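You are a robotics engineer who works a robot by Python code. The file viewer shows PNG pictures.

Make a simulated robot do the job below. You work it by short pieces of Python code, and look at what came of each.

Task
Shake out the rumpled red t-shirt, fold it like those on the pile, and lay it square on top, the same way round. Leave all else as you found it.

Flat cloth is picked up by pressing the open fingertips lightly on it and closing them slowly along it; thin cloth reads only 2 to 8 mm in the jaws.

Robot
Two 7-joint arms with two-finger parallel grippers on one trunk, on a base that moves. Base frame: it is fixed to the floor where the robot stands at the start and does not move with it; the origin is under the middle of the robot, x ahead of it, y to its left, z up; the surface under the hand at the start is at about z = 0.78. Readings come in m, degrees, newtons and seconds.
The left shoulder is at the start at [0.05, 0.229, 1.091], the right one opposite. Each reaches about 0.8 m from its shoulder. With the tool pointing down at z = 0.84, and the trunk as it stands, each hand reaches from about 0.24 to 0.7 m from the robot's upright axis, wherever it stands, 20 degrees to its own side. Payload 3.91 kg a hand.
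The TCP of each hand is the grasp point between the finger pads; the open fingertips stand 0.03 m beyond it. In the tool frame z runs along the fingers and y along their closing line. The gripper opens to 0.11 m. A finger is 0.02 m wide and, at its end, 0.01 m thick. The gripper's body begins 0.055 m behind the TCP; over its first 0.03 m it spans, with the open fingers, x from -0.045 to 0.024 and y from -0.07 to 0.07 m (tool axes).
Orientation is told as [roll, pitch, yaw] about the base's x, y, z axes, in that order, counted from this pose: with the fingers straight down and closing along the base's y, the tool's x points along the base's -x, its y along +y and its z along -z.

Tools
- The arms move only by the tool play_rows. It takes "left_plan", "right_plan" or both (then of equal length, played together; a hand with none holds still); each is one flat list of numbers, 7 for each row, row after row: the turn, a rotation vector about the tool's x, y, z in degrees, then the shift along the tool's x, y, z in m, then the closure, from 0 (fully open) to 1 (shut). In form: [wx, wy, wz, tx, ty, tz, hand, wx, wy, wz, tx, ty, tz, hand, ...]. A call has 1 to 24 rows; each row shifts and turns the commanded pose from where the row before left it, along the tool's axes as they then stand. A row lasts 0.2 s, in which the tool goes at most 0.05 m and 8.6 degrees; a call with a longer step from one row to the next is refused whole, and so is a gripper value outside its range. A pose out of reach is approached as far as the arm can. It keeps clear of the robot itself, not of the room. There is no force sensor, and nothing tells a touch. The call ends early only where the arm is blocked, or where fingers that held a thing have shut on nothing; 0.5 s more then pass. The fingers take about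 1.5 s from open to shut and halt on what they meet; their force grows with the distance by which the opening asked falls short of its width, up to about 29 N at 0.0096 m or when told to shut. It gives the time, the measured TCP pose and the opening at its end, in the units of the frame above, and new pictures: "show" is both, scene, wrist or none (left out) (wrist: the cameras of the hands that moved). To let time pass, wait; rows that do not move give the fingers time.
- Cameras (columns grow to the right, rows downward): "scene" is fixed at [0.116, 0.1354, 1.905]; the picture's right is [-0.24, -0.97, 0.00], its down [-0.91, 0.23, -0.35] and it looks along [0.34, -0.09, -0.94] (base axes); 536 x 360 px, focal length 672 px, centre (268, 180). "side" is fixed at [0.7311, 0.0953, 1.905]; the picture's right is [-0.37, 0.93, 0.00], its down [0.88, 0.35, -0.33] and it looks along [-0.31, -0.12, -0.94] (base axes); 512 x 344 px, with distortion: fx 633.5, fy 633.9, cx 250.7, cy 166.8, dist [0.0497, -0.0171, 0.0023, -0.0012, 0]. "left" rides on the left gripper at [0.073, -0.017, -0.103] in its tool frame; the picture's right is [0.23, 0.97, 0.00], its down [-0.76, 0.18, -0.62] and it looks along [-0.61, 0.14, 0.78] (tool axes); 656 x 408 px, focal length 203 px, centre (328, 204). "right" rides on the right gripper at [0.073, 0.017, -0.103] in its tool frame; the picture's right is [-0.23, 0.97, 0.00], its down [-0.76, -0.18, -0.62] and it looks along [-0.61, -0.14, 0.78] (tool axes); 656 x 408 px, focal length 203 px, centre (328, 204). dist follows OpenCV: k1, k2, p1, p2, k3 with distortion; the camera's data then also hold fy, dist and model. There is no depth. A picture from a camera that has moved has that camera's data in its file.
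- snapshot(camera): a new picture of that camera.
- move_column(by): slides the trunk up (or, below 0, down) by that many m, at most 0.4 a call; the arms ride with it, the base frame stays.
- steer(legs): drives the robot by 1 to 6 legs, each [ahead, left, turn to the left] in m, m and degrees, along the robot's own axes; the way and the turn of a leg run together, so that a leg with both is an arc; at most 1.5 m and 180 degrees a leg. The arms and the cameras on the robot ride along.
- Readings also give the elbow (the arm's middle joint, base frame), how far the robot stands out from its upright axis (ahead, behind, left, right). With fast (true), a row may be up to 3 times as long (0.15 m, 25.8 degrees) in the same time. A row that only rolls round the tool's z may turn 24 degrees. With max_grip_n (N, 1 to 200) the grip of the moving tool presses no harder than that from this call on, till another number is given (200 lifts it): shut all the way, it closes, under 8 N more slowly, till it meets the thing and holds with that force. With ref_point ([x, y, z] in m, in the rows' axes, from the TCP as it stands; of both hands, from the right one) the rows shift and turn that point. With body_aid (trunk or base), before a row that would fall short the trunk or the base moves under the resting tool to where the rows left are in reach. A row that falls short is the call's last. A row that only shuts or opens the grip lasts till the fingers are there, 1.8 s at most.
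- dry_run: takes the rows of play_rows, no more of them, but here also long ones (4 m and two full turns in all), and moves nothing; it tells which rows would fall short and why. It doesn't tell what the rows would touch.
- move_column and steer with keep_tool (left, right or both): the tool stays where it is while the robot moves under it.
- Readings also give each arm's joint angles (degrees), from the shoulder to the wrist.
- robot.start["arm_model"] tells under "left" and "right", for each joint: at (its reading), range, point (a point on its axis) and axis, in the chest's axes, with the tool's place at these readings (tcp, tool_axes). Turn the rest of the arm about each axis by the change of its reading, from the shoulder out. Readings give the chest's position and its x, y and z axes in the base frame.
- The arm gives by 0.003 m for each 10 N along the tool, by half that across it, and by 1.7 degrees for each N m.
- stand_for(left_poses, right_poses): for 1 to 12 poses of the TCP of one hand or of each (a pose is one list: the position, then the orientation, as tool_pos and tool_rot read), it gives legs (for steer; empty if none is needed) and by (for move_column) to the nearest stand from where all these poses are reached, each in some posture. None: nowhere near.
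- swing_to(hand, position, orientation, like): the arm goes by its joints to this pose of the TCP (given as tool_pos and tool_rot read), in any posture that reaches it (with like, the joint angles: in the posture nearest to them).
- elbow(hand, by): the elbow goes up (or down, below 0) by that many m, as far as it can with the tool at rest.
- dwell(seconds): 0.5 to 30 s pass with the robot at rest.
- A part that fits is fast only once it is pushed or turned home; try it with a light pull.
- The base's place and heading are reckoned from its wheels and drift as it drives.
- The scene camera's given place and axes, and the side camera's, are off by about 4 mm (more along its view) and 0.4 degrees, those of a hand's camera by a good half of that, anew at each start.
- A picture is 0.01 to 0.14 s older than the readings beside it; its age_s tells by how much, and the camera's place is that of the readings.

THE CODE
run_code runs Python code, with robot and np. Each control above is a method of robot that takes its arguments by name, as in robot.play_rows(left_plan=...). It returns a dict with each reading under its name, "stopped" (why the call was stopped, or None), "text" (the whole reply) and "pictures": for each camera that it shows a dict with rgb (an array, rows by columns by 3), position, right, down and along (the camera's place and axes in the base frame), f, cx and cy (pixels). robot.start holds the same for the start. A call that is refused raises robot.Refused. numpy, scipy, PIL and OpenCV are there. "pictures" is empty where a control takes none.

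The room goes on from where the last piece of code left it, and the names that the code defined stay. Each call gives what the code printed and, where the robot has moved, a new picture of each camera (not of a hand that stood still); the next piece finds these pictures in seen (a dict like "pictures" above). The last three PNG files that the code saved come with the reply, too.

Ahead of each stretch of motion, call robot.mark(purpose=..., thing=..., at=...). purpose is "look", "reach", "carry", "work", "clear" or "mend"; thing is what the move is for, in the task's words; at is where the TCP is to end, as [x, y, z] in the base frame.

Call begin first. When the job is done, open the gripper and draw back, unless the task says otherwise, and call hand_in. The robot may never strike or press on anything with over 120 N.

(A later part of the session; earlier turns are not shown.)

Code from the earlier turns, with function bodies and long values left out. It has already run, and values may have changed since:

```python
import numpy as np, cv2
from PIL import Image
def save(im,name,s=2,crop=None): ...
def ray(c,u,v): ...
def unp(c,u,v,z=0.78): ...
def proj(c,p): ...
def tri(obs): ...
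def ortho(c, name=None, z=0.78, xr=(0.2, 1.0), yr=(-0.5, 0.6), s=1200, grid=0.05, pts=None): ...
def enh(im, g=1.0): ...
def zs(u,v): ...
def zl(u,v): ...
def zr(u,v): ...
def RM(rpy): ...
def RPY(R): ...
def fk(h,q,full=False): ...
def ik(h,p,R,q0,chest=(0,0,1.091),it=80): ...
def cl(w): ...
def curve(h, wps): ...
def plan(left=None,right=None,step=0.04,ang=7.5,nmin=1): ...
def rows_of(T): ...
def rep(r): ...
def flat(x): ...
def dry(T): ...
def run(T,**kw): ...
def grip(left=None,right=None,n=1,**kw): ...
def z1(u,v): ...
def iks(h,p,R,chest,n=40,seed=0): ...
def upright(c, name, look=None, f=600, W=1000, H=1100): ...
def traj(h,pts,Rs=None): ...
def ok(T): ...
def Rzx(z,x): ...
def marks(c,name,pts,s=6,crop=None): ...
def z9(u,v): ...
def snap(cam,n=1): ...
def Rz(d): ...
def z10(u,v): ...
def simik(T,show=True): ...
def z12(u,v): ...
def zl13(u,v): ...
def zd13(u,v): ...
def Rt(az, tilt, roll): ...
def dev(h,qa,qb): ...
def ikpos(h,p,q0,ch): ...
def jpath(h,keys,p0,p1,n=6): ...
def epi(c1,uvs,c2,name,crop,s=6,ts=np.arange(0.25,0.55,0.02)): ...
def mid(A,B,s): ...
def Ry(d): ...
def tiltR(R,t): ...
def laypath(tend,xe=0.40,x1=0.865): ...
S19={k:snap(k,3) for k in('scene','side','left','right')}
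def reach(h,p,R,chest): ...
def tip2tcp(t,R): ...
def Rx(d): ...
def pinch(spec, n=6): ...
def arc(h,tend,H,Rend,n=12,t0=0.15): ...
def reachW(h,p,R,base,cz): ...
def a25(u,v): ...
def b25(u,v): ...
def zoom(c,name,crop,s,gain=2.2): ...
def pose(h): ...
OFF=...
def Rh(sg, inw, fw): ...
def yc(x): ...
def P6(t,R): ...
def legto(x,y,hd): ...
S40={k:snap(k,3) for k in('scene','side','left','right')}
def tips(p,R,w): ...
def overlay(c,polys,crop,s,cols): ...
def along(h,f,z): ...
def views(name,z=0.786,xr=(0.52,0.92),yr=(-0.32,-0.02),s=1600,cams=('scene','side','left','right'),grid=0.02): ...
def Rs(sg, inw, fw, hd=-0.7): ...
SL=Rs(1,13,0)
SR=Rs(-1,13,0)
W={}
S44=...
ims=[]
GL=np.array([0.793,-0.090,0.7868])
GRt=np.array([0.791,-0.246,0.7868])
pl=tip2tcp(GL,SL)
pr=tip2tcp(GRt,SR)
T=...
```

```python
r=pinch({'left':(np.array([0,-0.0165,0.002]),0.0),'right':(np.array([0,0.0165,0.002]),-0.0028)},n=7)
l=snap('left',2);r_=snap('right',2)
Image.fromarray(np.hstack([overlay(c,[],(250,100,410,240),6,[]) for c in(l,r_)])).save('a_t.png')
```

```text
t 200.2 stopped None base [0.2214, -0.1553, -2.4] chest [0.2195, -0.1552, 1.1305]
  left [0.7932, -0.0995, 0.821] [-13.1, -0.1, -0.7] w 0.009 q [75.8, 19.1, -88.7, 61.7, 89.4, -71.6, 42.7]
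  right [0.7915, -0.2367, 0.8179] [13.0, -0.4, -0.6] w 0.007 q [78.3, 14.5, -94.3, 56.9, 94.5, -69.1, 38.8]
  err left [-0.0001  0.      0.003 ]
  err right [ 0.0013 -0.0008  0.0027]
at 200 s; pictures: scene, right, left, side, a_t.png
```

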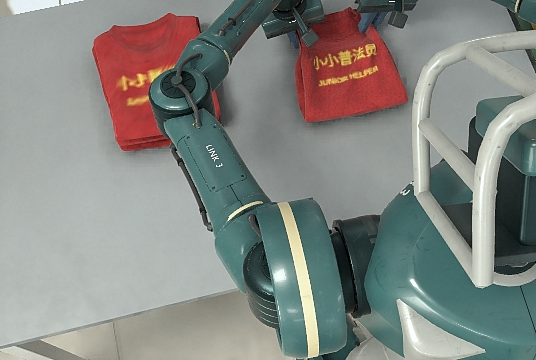

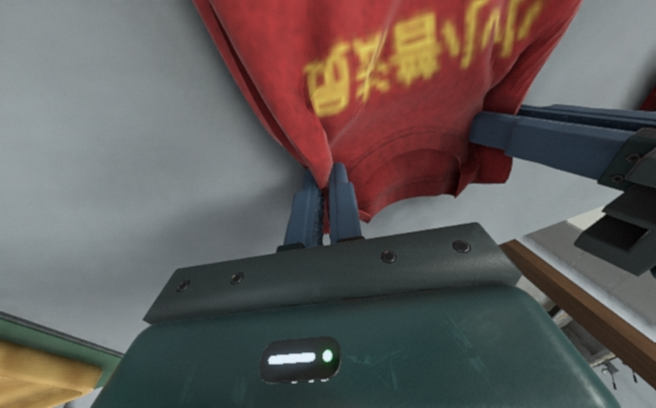

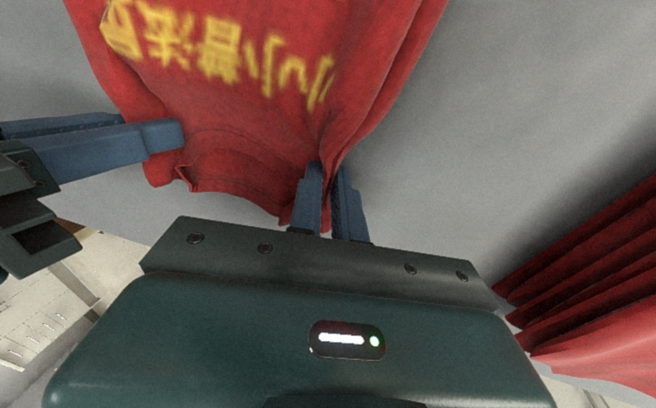

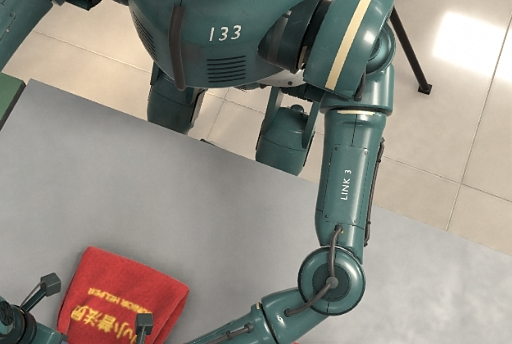

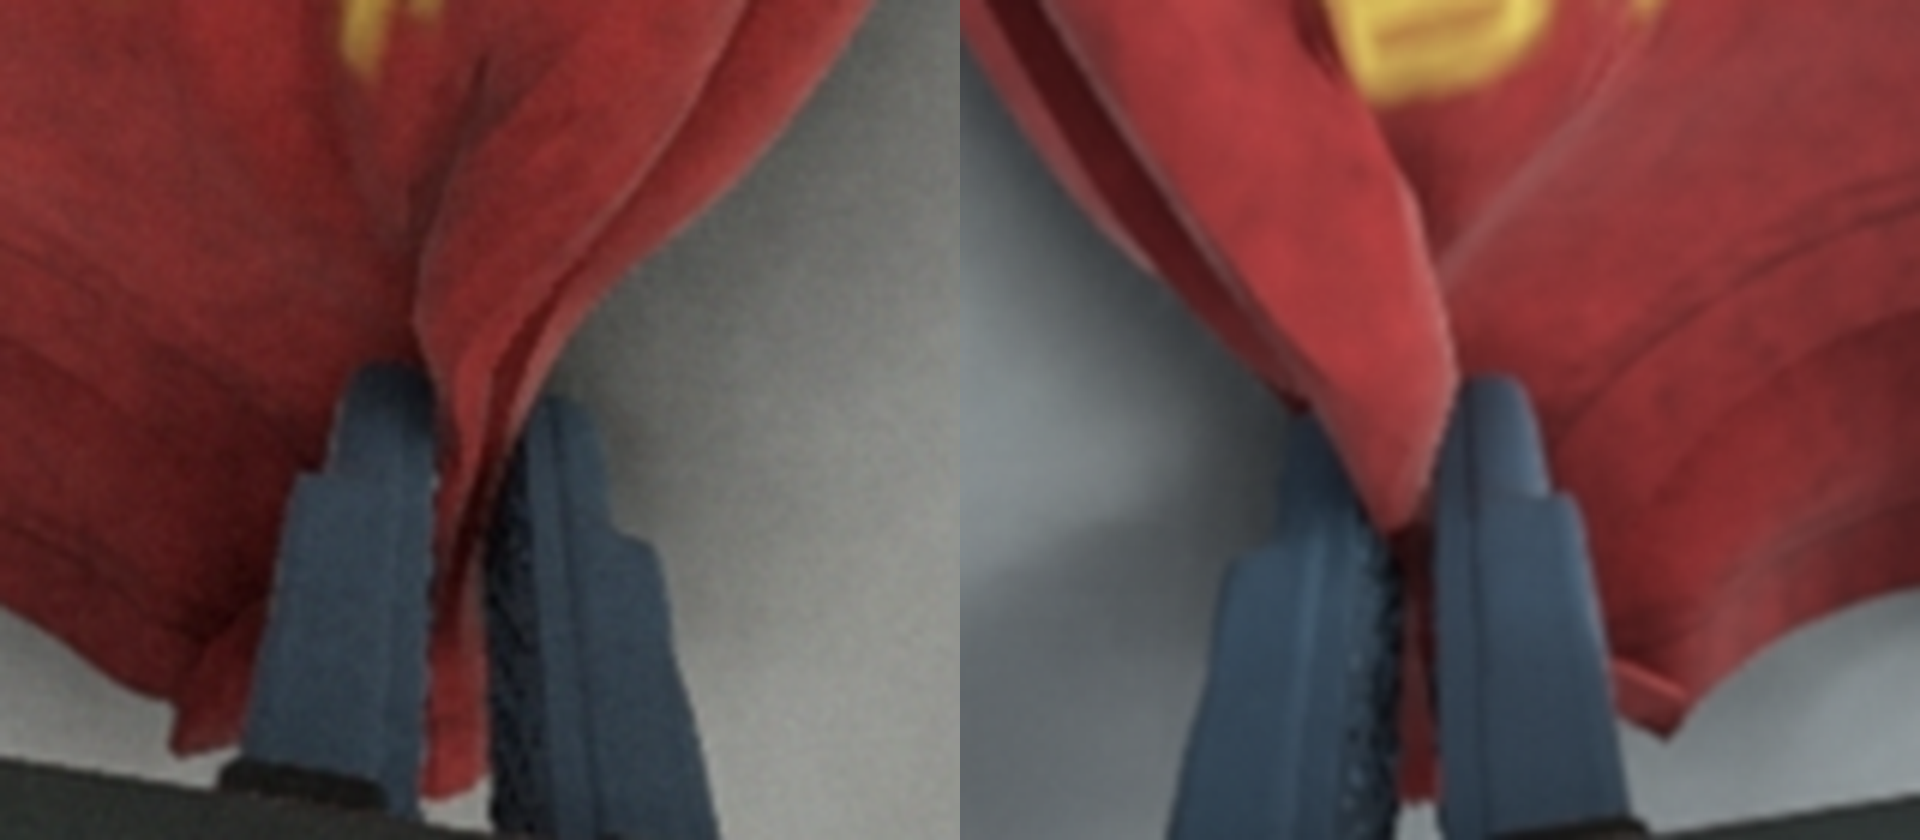

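```python
OFF['left']=np.array([0,0,-0.003]);OFF['right']=np.array([0,0,-0.0027])
G0={}
for h in('left','right'):
    p,R=pose(h);G0[h]=p+0.03*R[:,2]
print(G0)
W={}
for h,sg in(('left',1),('right',-1)):
    g=G0[h].copy()
    W[h]=[(tip2tcp([g[0]-dx,g[1],z],Rs(sg,13,fw)),Rs(sg,13,fw),1.0) for dx,z,fw in((0.001,0.812,3),(0.010,0.852,12))]
T=plan(**W,step=0.016)
robot.mark(purpose='carry',thing='folded red t-shirt, onto the pile',at=[0.82,0.11,0.885])
if ok(T):
    r=run(T);OFF['left']=np.zeros(3);OFF['right']=np.zeros(3)
    l=snap('left',2);r_=snap('right',2)
    Image.fromarray(np.hstack([overlay(c,[],(210,0,450,240),4,[]) for c in(l,r_)])).save('a_t.png')
```

```text
{'left': array([ 0.79316792, -0.10629965,  0.78878077]), 'right': array([ 0.79177473, -0.22995398,  0.78596961])}
5 rows: every row is in reach
t 201.8 stopped None base [0.2214, -0.1553, -2.4] chest [0.2203, -0.1553, 1.1317]
  left [0.7774, -0.1, 0.8816] [-12.7, -11.8, -0.8] w 0.009 q [81.8, 27.7, -90.3, 83.2, 80.2, -68.1, 56.9]
  right [0.7762, -0.235, 0.8809] [12.9, -11.6, -0.7] w 0.0067 q [86.0, 23.6, -96.7, 79.4, 86.0, -64.1, 53.7]
  err left [ 0.0002 -0.0005  0.001 ]
  err right [0.0006 0.0016 0.0003]
at 202 s; pictures: scene, right, left, side, a_t.png
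```

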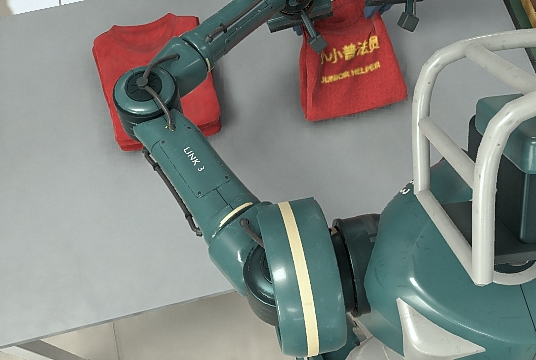

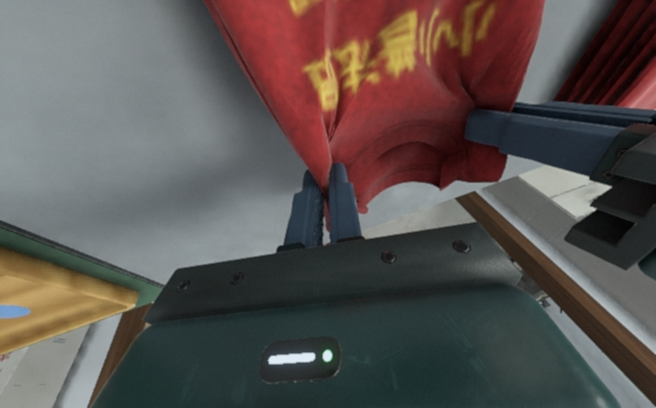

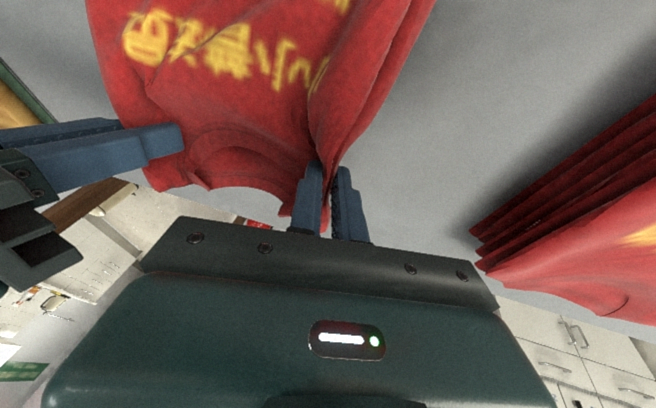

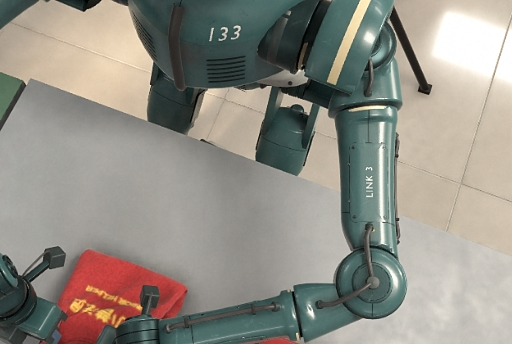

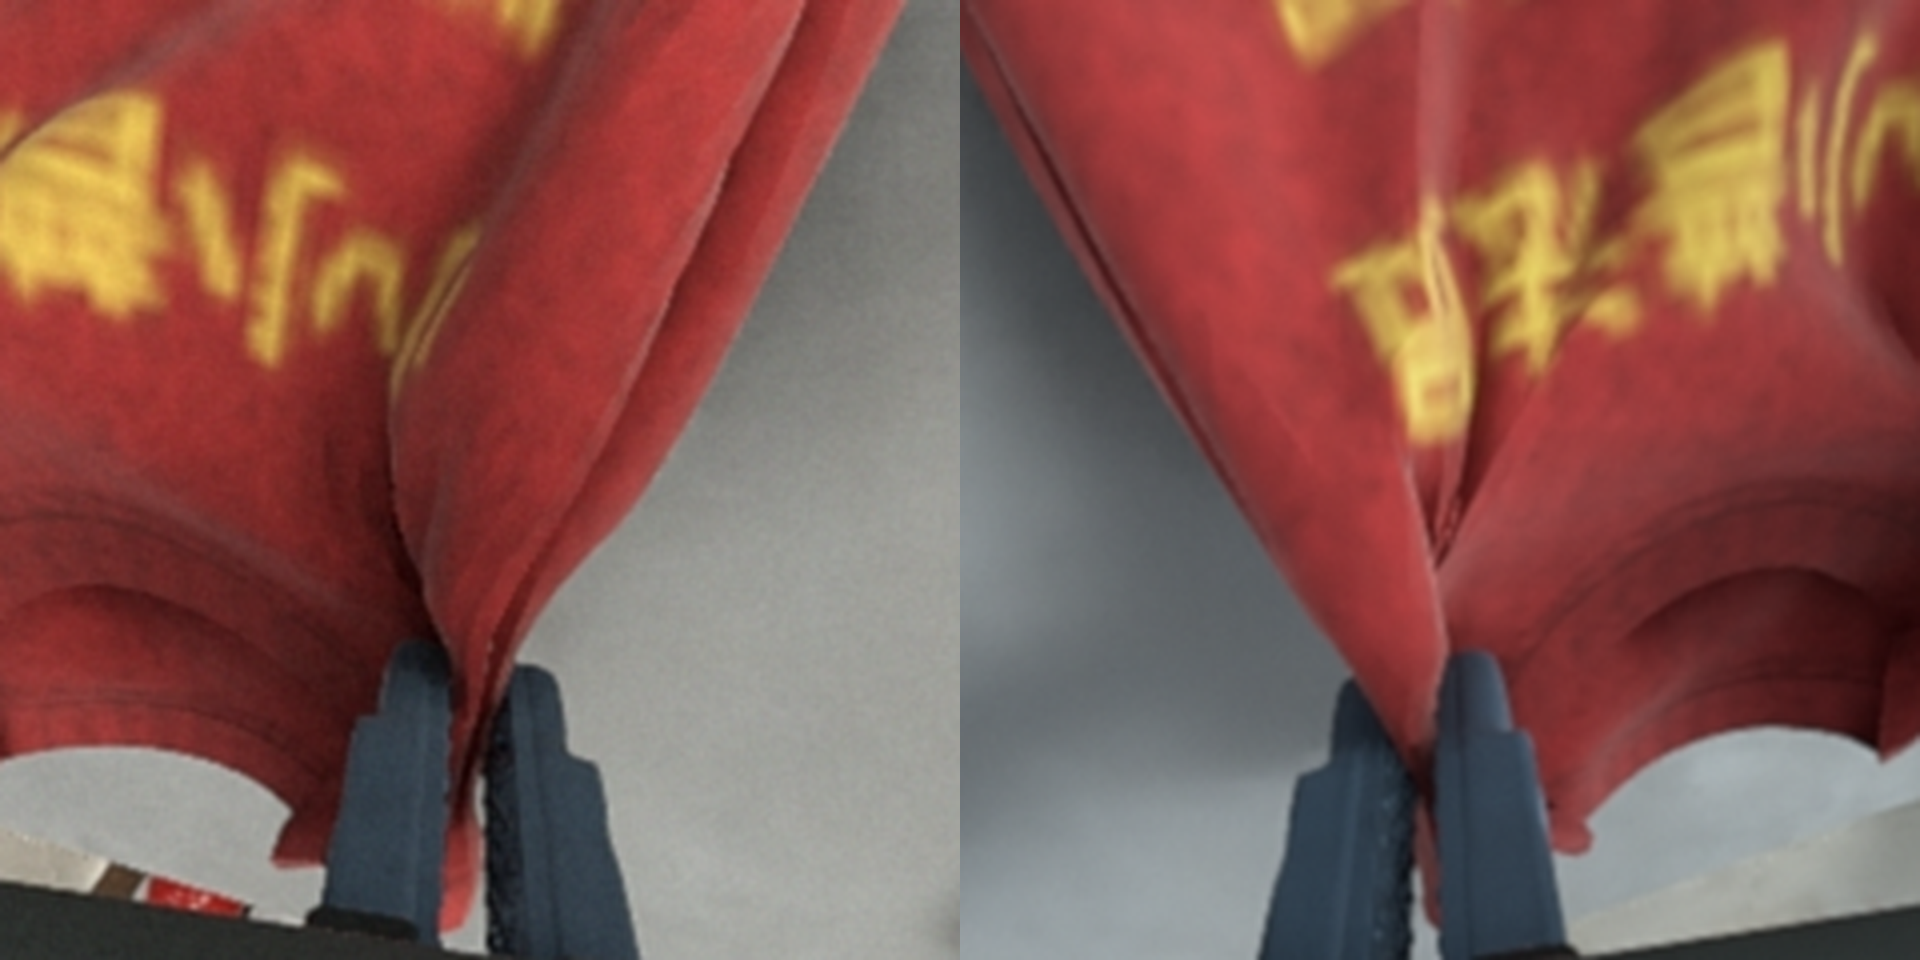

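```python
print('tripod foot',unp(S44['side'],425,88,0.0))
S45={k:snap(k,3) for k in('scene','side','left','right')}
A=ortho(S44['left'],None,z=0.783,xr=(0.6,0.92),yr=(-0.1,0.2),s=2400,grid=0.02)
B=ortho(S45['left'],None,z=0.783,xr=(0.6,0.92),yr=(-0.1,0.2),s=2400,grid=0.02)
Image.fromarray(np.hstack([np.array(A),np.array(B)])).save('a_o.png')
A=ortho(S40['scene'],None,z=0.835,xr=(0.58,0.92),yr=(0.04,0.32),s=2600,grid=0.02)
cS=dict(seen['scene'])
A2=ortho(S19['scene'],None,z=0.835,xr=(0.58,0.92),yr=(0.04,0.32),s=2600,grid=0.02)
B=ortho(S44['scene'],None,z=0.798,xr=(0.553,0.893),yr=(-0.31,-0.03),s=2600,grid=0.02)
Image.fromarray(np.hstack([np.array(A2)[:880,:725],np.array(B)[:880,:725]])).save('a_p.png')
```

```text
tripod foot [-0.35175235  0.28275586  0.        ]
at 202 s; pictures: a_o.png, a_p.png
```

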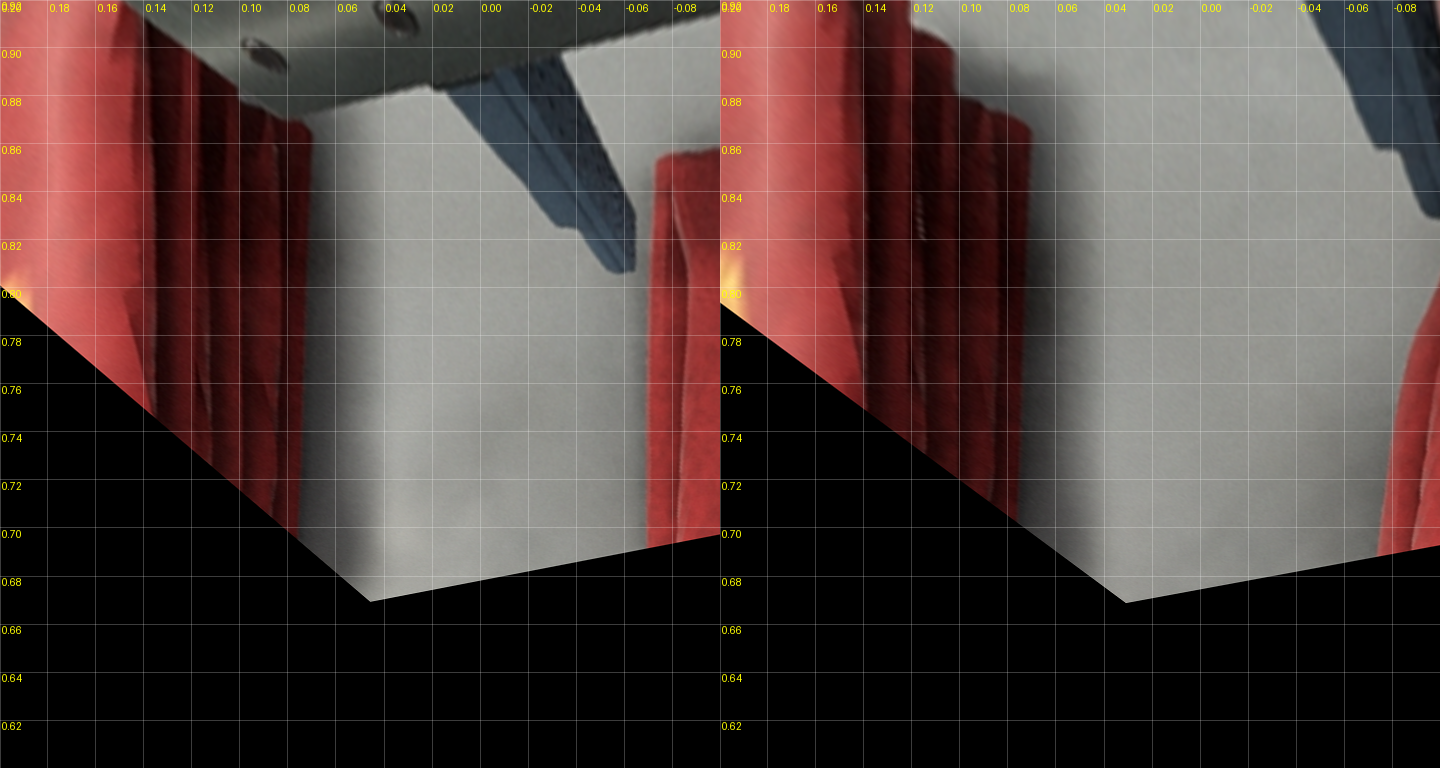

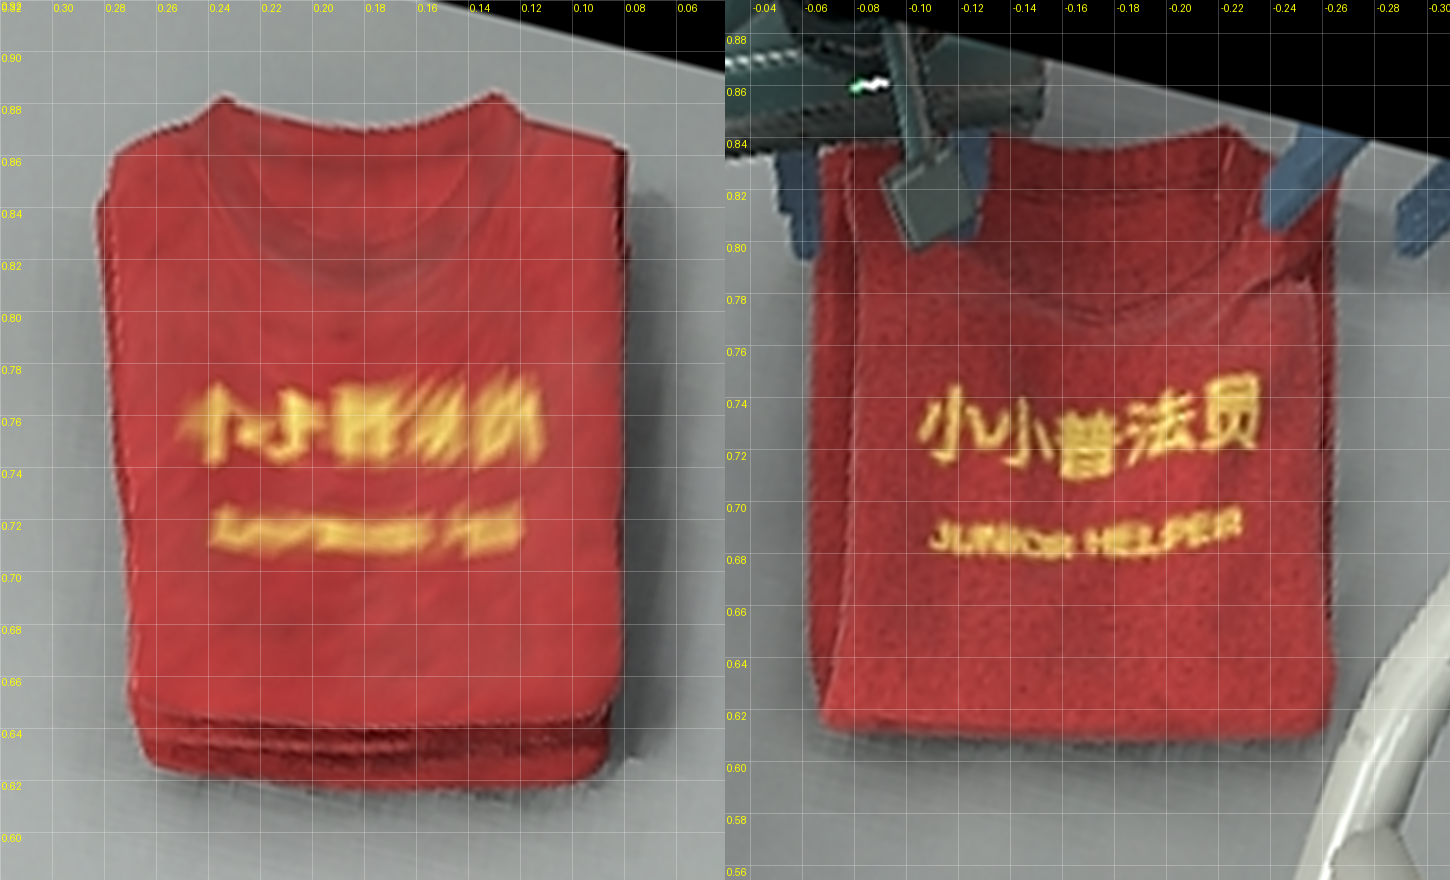

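```python
W={}
for h,sg in(('left',1),('right',-1)):
    g=G0[h].copy()
    W[h]=[(tip2tcp([g[0]-dx,g[1],z],Rs(sg,13,fw)),Rs(sg,13,fw),1.0) for dx,z,fw in((0.045,0.92,24),(0.095,0.99,36),(0.118,1.066,42))]
T=plan(**W,step=0.025)
if ok(T):
    simik(T);r=run(T)
```

```text
10 rows: every row is in reach
left (array([ 82.,  24., -90.,  80.,  81., -68.,  55.]), 0.0)
left (array([ 86.,  29., -91.,  95.,  74., -68.,  65.]), 0.0)
left (array([ 89.,  33., -90., 108.,  67., -70.,  74.]), 0.0)
left (array([ 93.,  36., -89., 119.,  62., -74.,  82.]), 0.0)
left (array([ 97.,  37., -86., 125.,  62., -78.,  86.]), 0.0)
left (array([103.,  37., -83., 127.,  66., -82.,  87.]), 0.0)
left (array([103.,  37., -83., 127.,  66., -82.,  87.]), 0.0)
right (array([ 86.,  27., -97.,  82.,  85., -64.,  56.]), 0.0)
right (array([ 91.,  33., -98.,  97.,  77., -63.,  66.]), 0.0)
right (array([ 96.,  37., -97., 110.,  70., -65.,  76.]), 0.0)
right (array([100.,  40., -96., 121.,  64., -69.,  84.]), 0.0)
right (array([104.,  42., -94., 127.,  64., -73.,  88.]), 0.0)
right (array([110.,  42., -90., 130.,  68., -77.,  88.]), 0.0)
right (array([110.,  42., -90., 130.,  68., -77.,  88.]), 0.0)
t 204.3 stopped None base [0.2214, -0.1553, -2.4] chest [0.2205, -0.1554, 1.1312]
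  left [0.6555, -0.0994, 1.0872] [-13.0, -41.9, -0.7] w 0.009 q [102.3, 39.6, -82.0, 129.4, 65.6, -83.5, 88.3]
  right [0.6534, -0.2376, 1.0876] [13.1, -42.0, -0.8] w 0.0067 q [108.8, 39.2, -89.1, 127.9, 68.0, -75.9, 87.2]
  err left [-0.0002 -0.0001 -0.0005]
  err right [-0.0007 -0.0011 -0.0001]
at 204 s; pictures: scene, right, left, side
```

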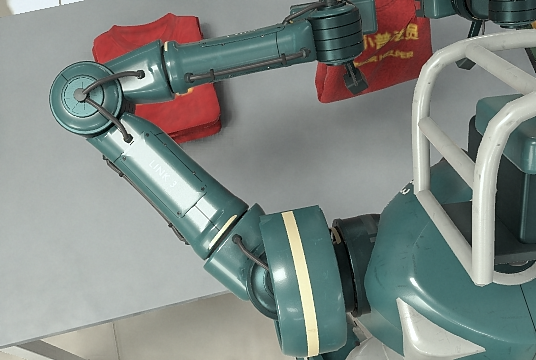

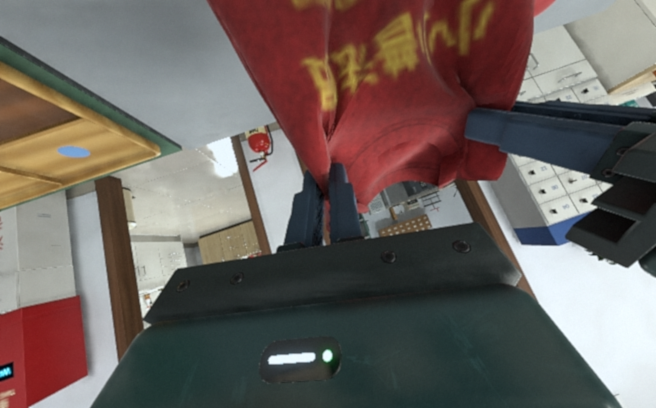

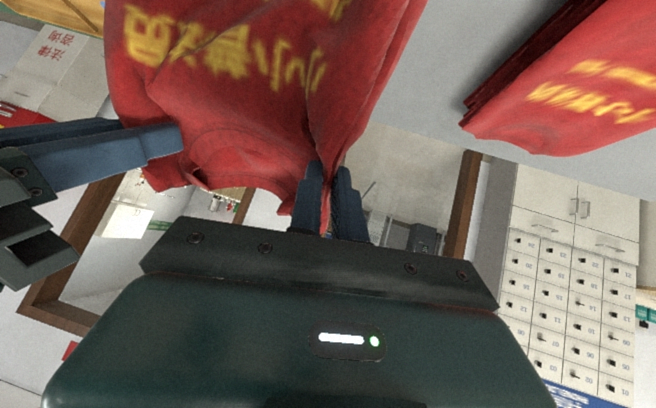

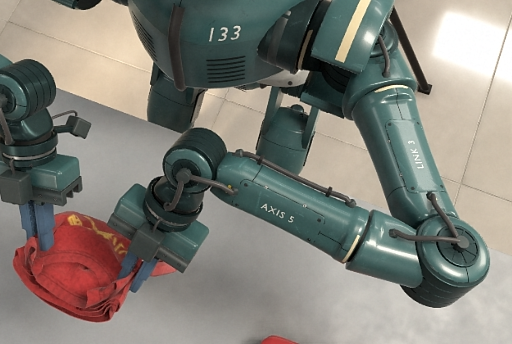

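```python
S46={k:snap(k,3) for k in('scene','side')}
save(S46['side']['rgb'],'a_s.png',6,(0,180,210,340))
save(S46['scene']['rgb'],'a_c.png',6,(290,0,470,130))
print(tri([(S46['scene'],320,102),(S46['side'],183,272)]))
for z in(0.85,0.87,0.89):print(z,unp(S46['scene'],320,102,z),unp(S46['side'],183,272,z))
```

```text
(array([ 0.60872071, -0.07848822,  0.88548416]), [0.006, 0.006])
0.85 [ 0.62586636 -0.09223386  0.85      ] [ 0.60510411 -0.07828995  0.85      ]
0.87 [ 0.61620065 -0.08791853  0.87      ] [ 0.60749266 -0.07499915  0.87      ]
0.89 [ 0.60653494 -0.0836032   0.89      ] [ 0.6098812  -0.07170835  0.89      ]
at 205 s; pictures: a_s.png, a_c.png
```

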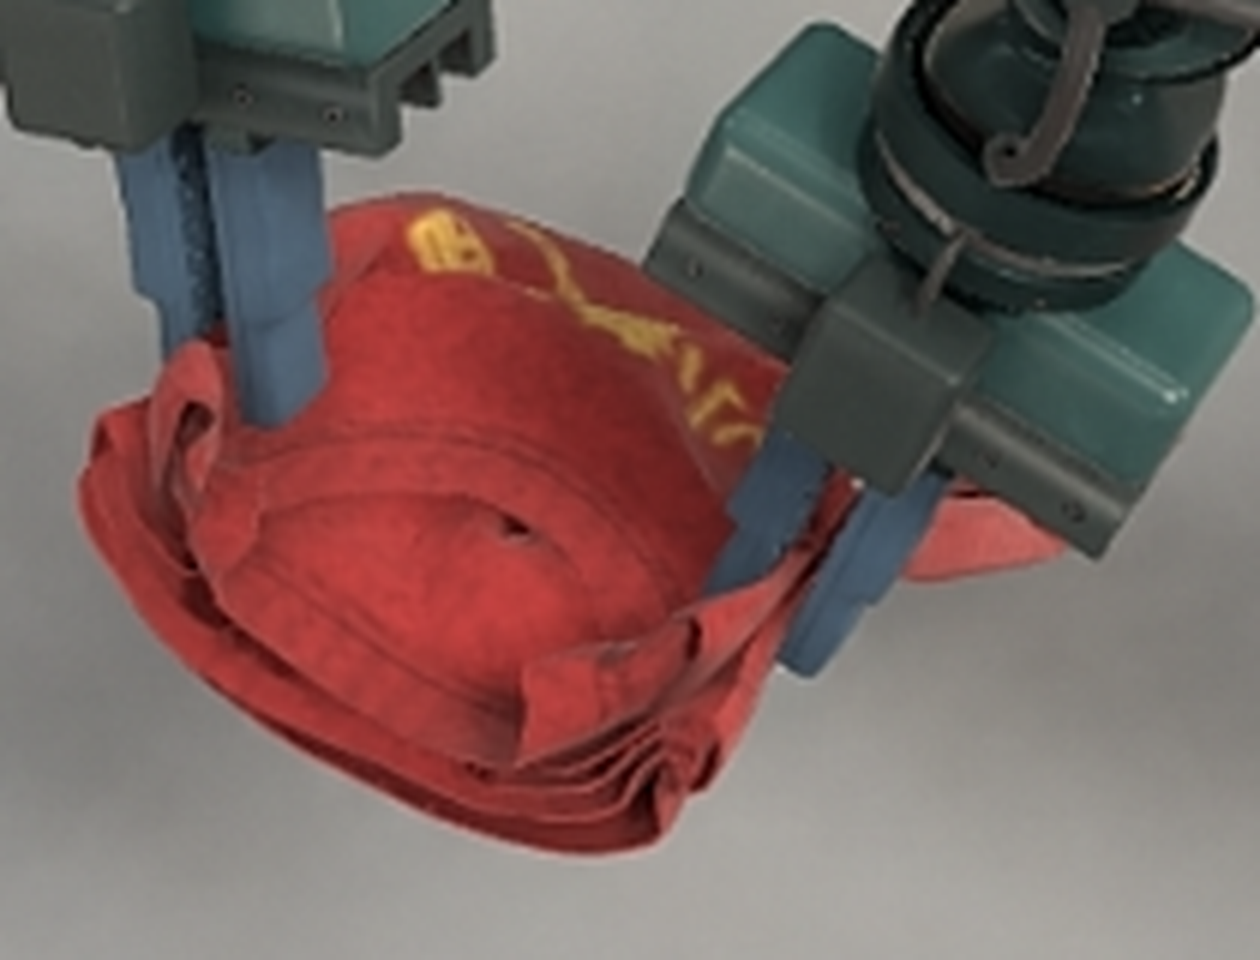

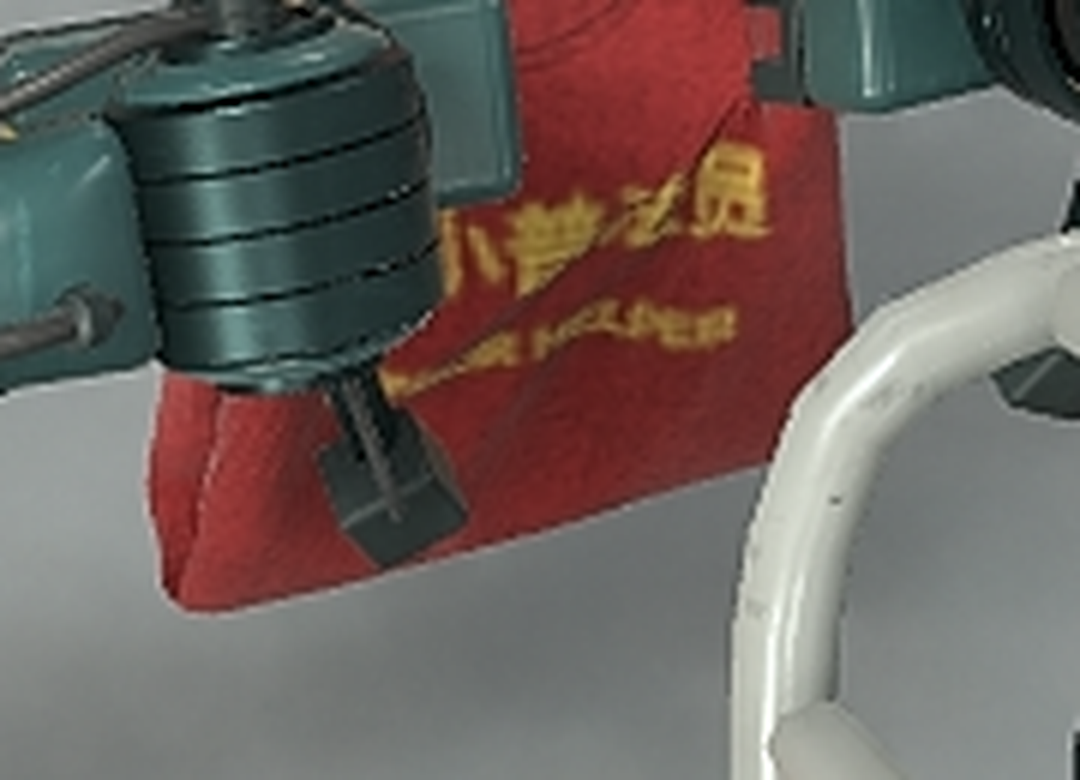

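```python
lg=legto(0.226,0.181,-1.4);print(lg)
r=robot.steer(legs=[lg]);rep(r)
```

```text
[-0.0065526986678359905, 0.336271889520354, 1.0]
t 208.5 stopped None base [0.2257, 0.1892, -1.3] chest [0.2249, 0.1881, 1.1312]
  left [0.6592, 0.2515, 1.0871] [-13.0, -42.0, 0.3] w 0.009 q [102.3, 39.7, -82.0, 129.3, 65.6, -83.5, 88.2]
  right [0.6593, 0.1136, 1.0874] [13.1, -42.0, 0.2] w 0.0067 q [108.8, 39.2, -89.2, 127.9, 68.0, -75.9, 87.2]
at 209 s; pictures: scene, right, left, side
```

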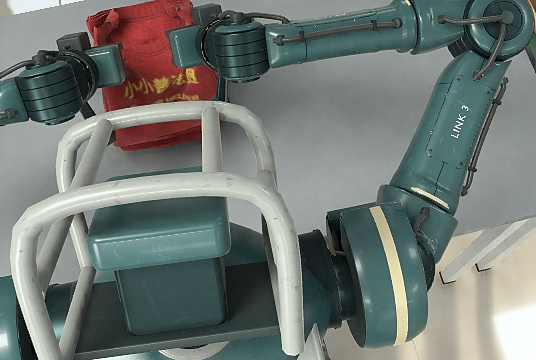

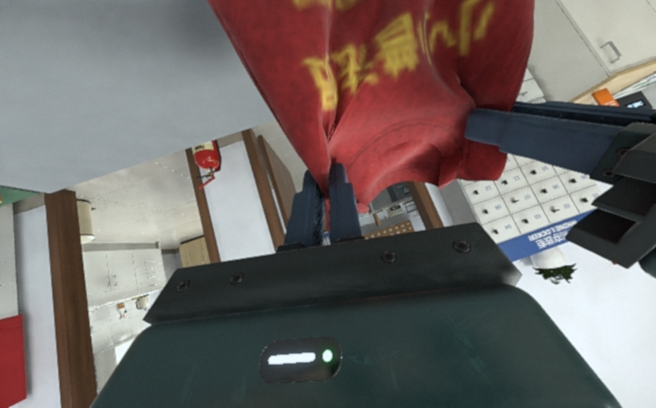

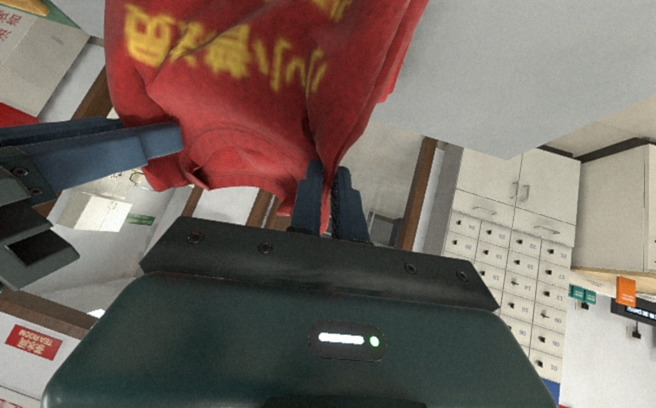

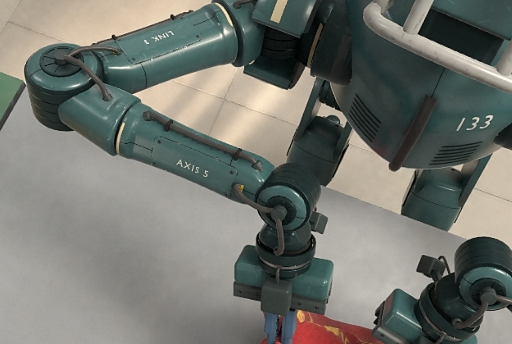

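```python
S47={k:snap(k,3) for k in('scene','side','left','right')}
def body(p,R):
    P_=[]
    for z in(-0.055,-0.085):
        P_.append([p+R@np.array([a,b,z]) for a,b in((-0.045,-0.07),(0.024,-0.07),(0.024,0.07),(-0.045,0.07))])
    return P_
def ovl(c,p,R,w,half=55,s=8):
    u=proj(c,p+R@np.array([0,0,-0.04]));H,Wd=c['rgb'].shape[:2]
    x0=int(np.clip(u[0]-half,0,Wd-2*half));y0=int(np.clip(u[1]-half,0,H-2*half))
    return overlay(c,[tips(p,R,w),body(p,R)],(x0,y0,x0+2*half,y0+2*half),s,[(0,255,0),(255,255,0)])
pB=np.array([0.6534,-0.2376,1.0876]);RB=RM([13.1,-42.0,-0.8]);pA,RA=pose('right')
pBl=np.array([0.6555,-0.0994,1.0872]);RBl=RM([-13.0,-41.9,-0.7]);pAl,RAl=pose('left')
Image.fromarray(np.hstack([ovl(S46['side'],pB,RB,0.007),ovl(S47['side'],pA,RA,0.007)])).save('a_s.png')
Image.fromarray(np.hstack([ovl(S46['side'],pBl,RBl,0.009),ovl(S47['side'],pAl,RAl,0.009)])).save('a_t.png')
save(S47['scene']['rgb'],'a_c.png',6,(50,0,260,170))
```

```text
at 209 s; pictures: a_s.png, a_t.png, a_c.png
```

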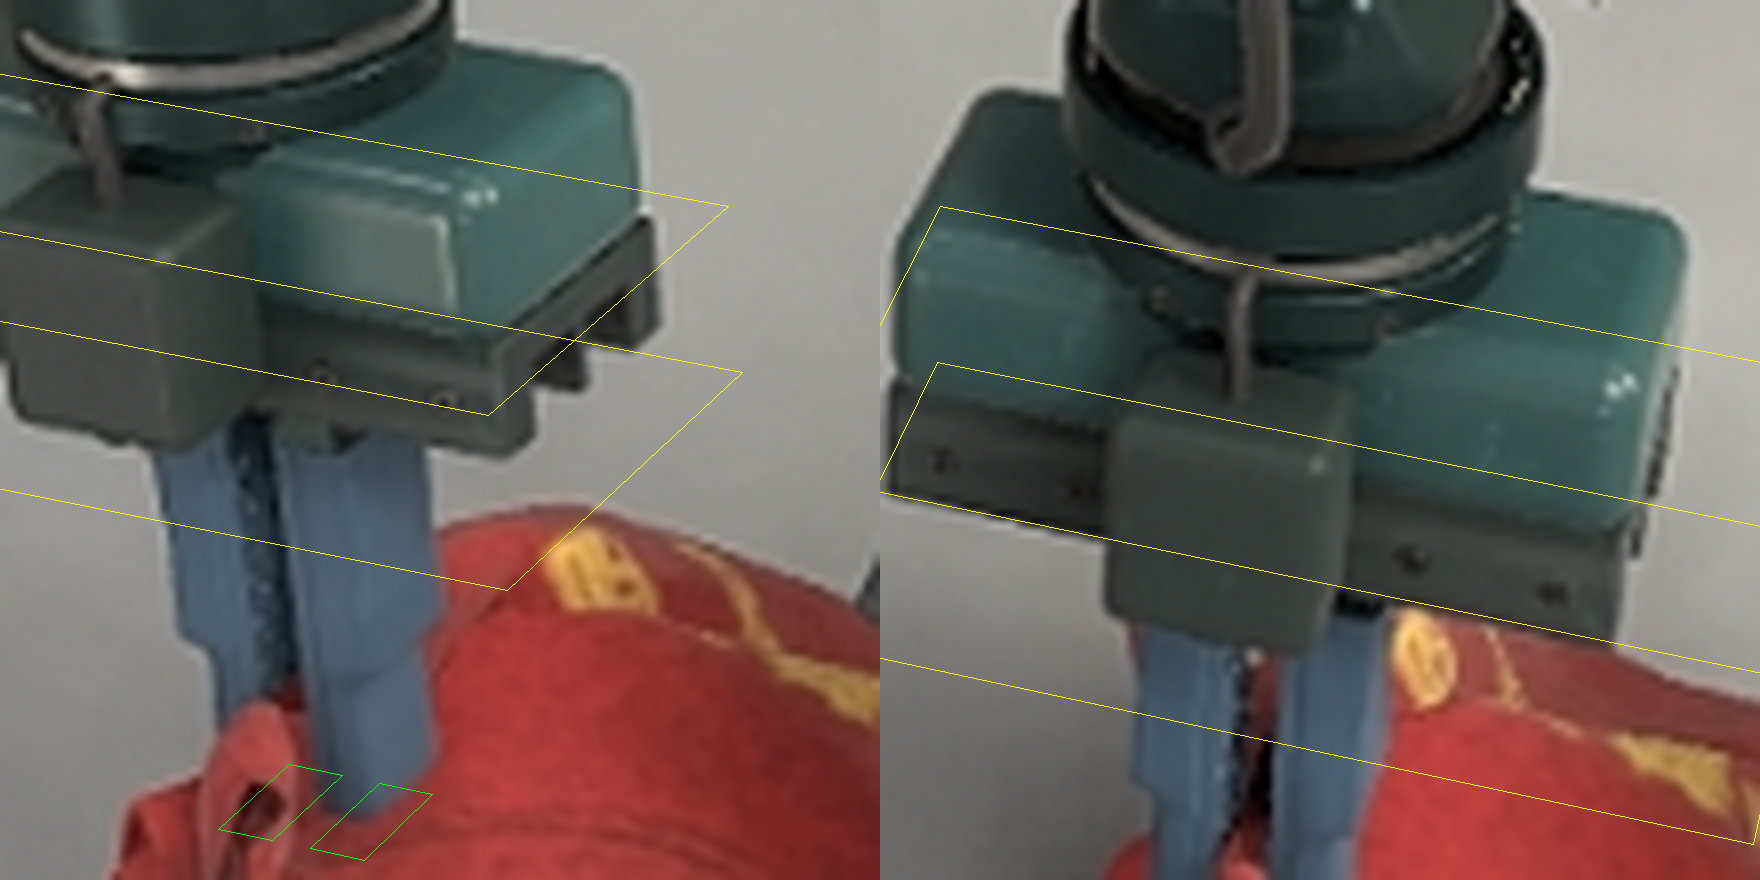

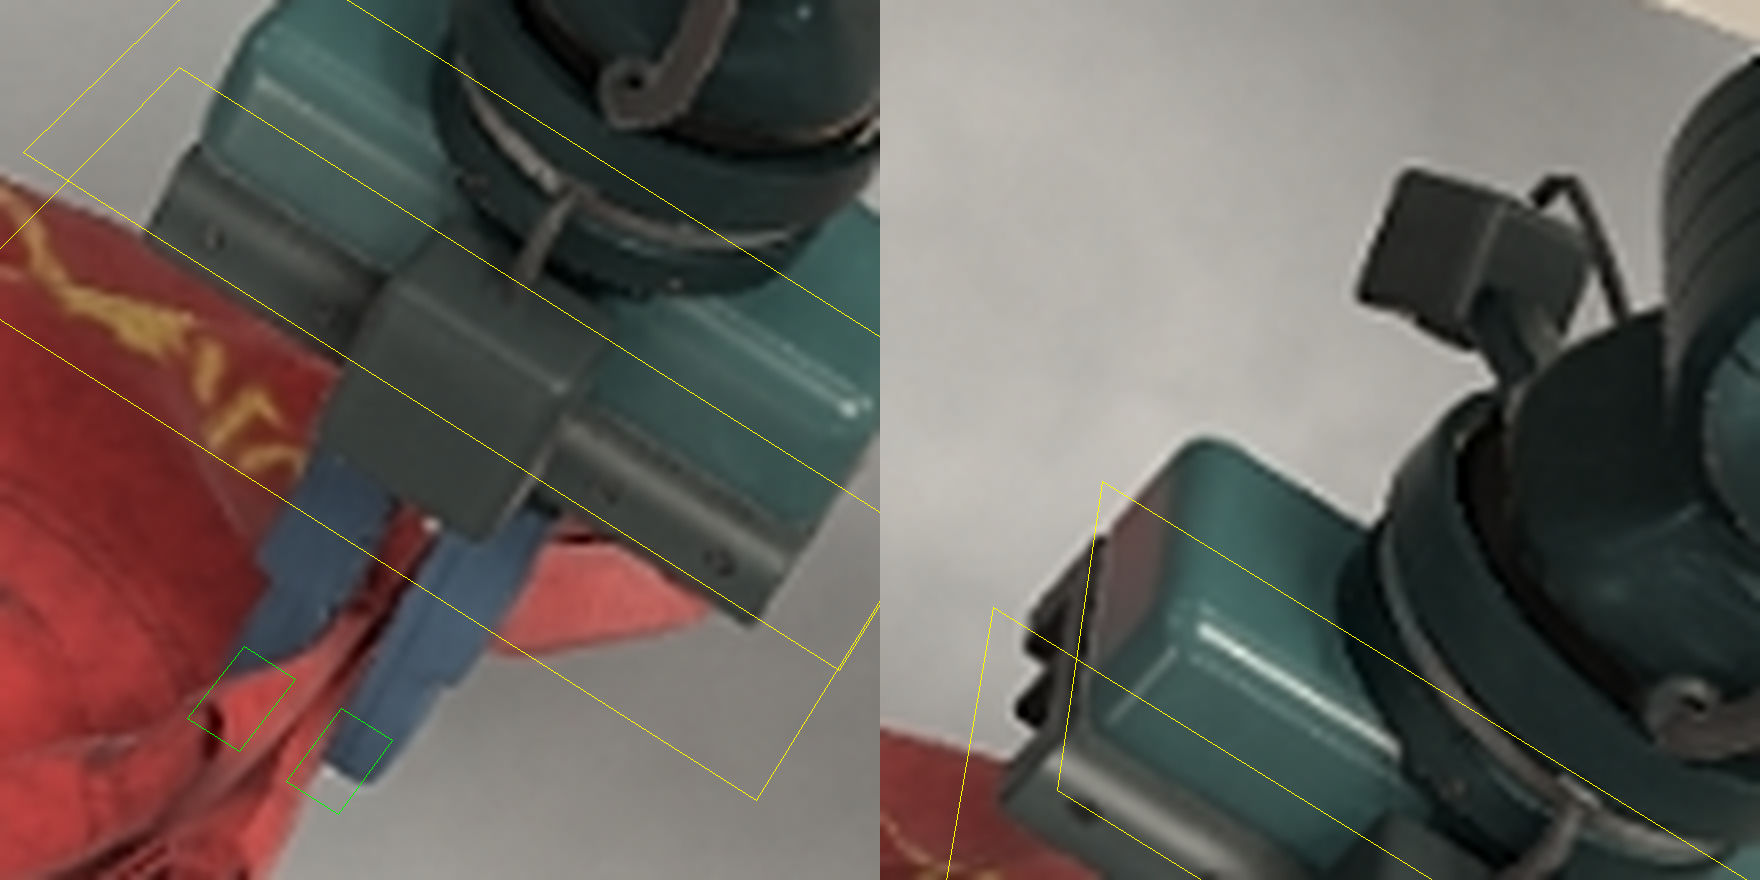

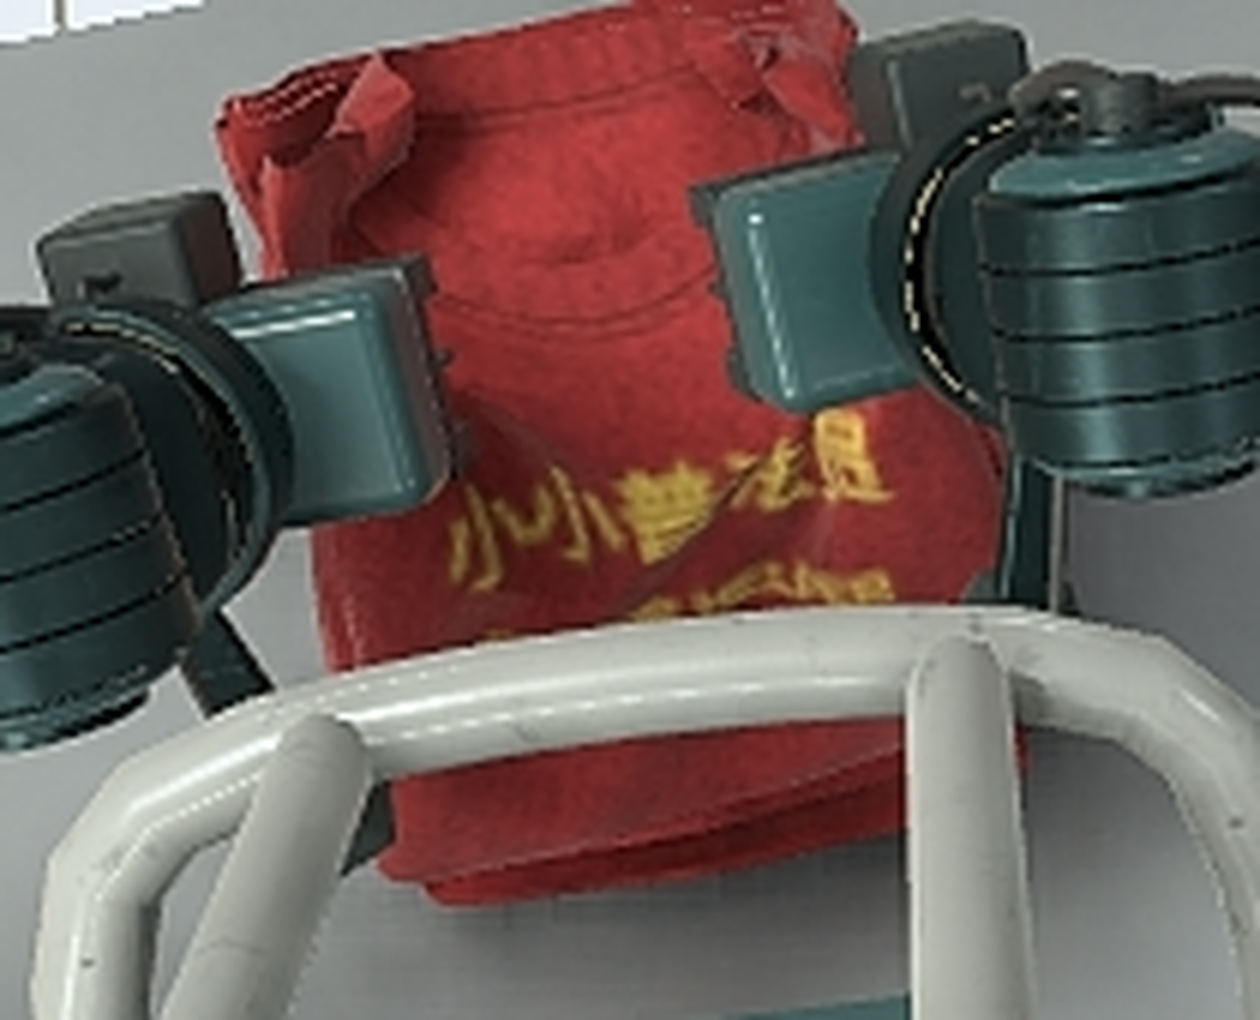

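```python
def org(c,p,R,half=55):
    u=proj(c,p+R@np.array([0,0,-0.04]));H,Wd=c['rgb'].shape[:2]
    return int(np.clip(u[0]-half,0,Wd-2*half)),int(np.clip(u[1]-half,0,H-2*half))
oB=org(S46['side'],pB,RB);oA=org(S47['side'],pA,RA)
for (ub,vb),(ua,va),yy in(((322,377),(530,560),0.024),((444,401),(671,594),0.046)):
    tl=np.array([-0.021,yy,-0.072])
    zb=(pB+RB@tl)[2];za=(pA+RA@tl)[2]
    b=unp(S46['side'],oB[0]+ub/8-0.5,oB[1]+vb/8-0.5,zb);a=unp(S47['side'],oA[0]+ua/8-0.5,oA[1]+va/8-0.5,za)
    print('before',(b-(pB+RB@tl)).round(4),'after',(a-(pA+RA@tl)).round(4))
A=ortho(S47['scene'],'a_o.png',z=0.885,xr=(0.56,0.76),yr=(0.04,0.32),s=3500,grid=0.02)
```

```text
before [0.0016 0.0024 0.    ] after [ 0.0015 -0.009   0.    ]
before [0.0019 0.0014 0.    ] after [ 0.0024 -0.01    0.    ]
at 209 s; pictures: a_o.png
```

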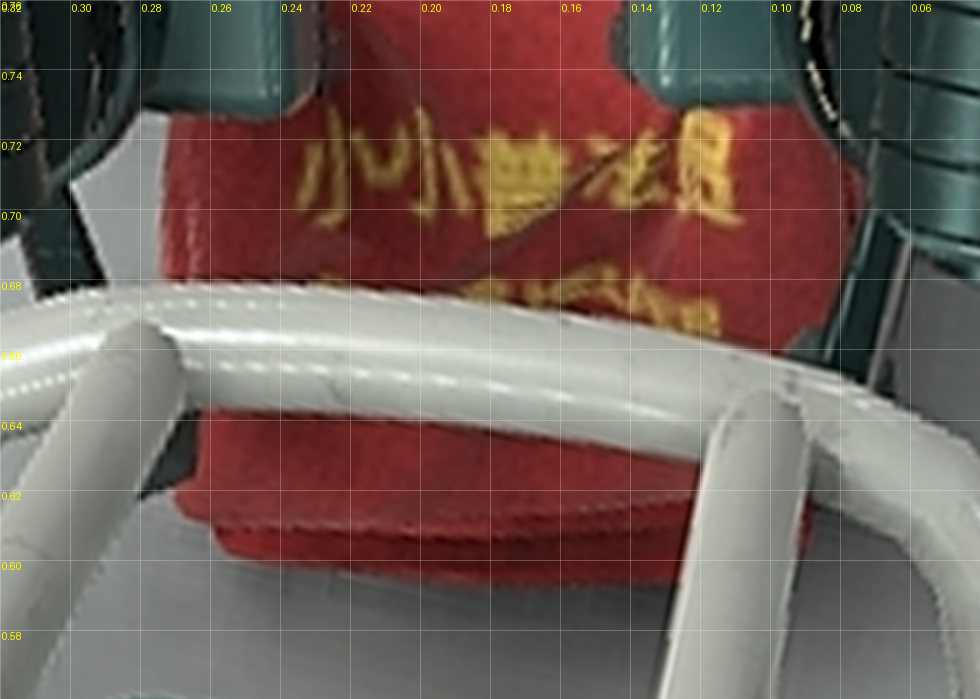

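```python
YT={'left':0.2495,'right':0.1255}
def Wl(pts):
    return {h:[(tip2tcp([x+(0.001 if h=='right' else 0),YT[h],z],Rs(sg,13,fw,0.3)),Rs(sg,13,fw,0.3),1.0) for x,z,fw in pts] for h,sg in(('left',1),('right',-1))}
T=plan(**Wl([(0.704,1.048,41),(0.722,1.018,39),(0.755,0.992,33),(0.794,0.947,22)]),step=0.018)
robot.mark(purpose='carry',thing='folded red t-shirt, onto the pile',at=[0.822,0.119,0.88])
if ok(T):
    r=run(T)
    S48={k:snap(k,3) for k in('scene','side','left','right')}
    save(S48['scene']['rgb'],'a_c.png',6,(50,0,260,170))
```

```text
10 rows: every row is in reach
t 211.6 stopped None base [0.2257, 0.1894, -1.3] chest [0.2249, 0.1886, 1.1303]
  left [0.7827, 0.2562, 0.9737] [-12.9, -22.2, 0.3] w 0.009 q [89.9, 31.9, -87.2, 93.4, 76.1, -71.2, 62.8]
  right [0.783, 0.1194, 0.9738] [12.7, -22.1, 0.3] w 0.0067 q [94.6, 27.5, -93.6, 89.8, 80.8, -66.7, 60.7]
  err left [-0.0003  0.     -0.0004]
  err right [-0.0011  0.0007 -0.0003]
at 212 s; pictures: scene, right, left, side, a_c.png
```

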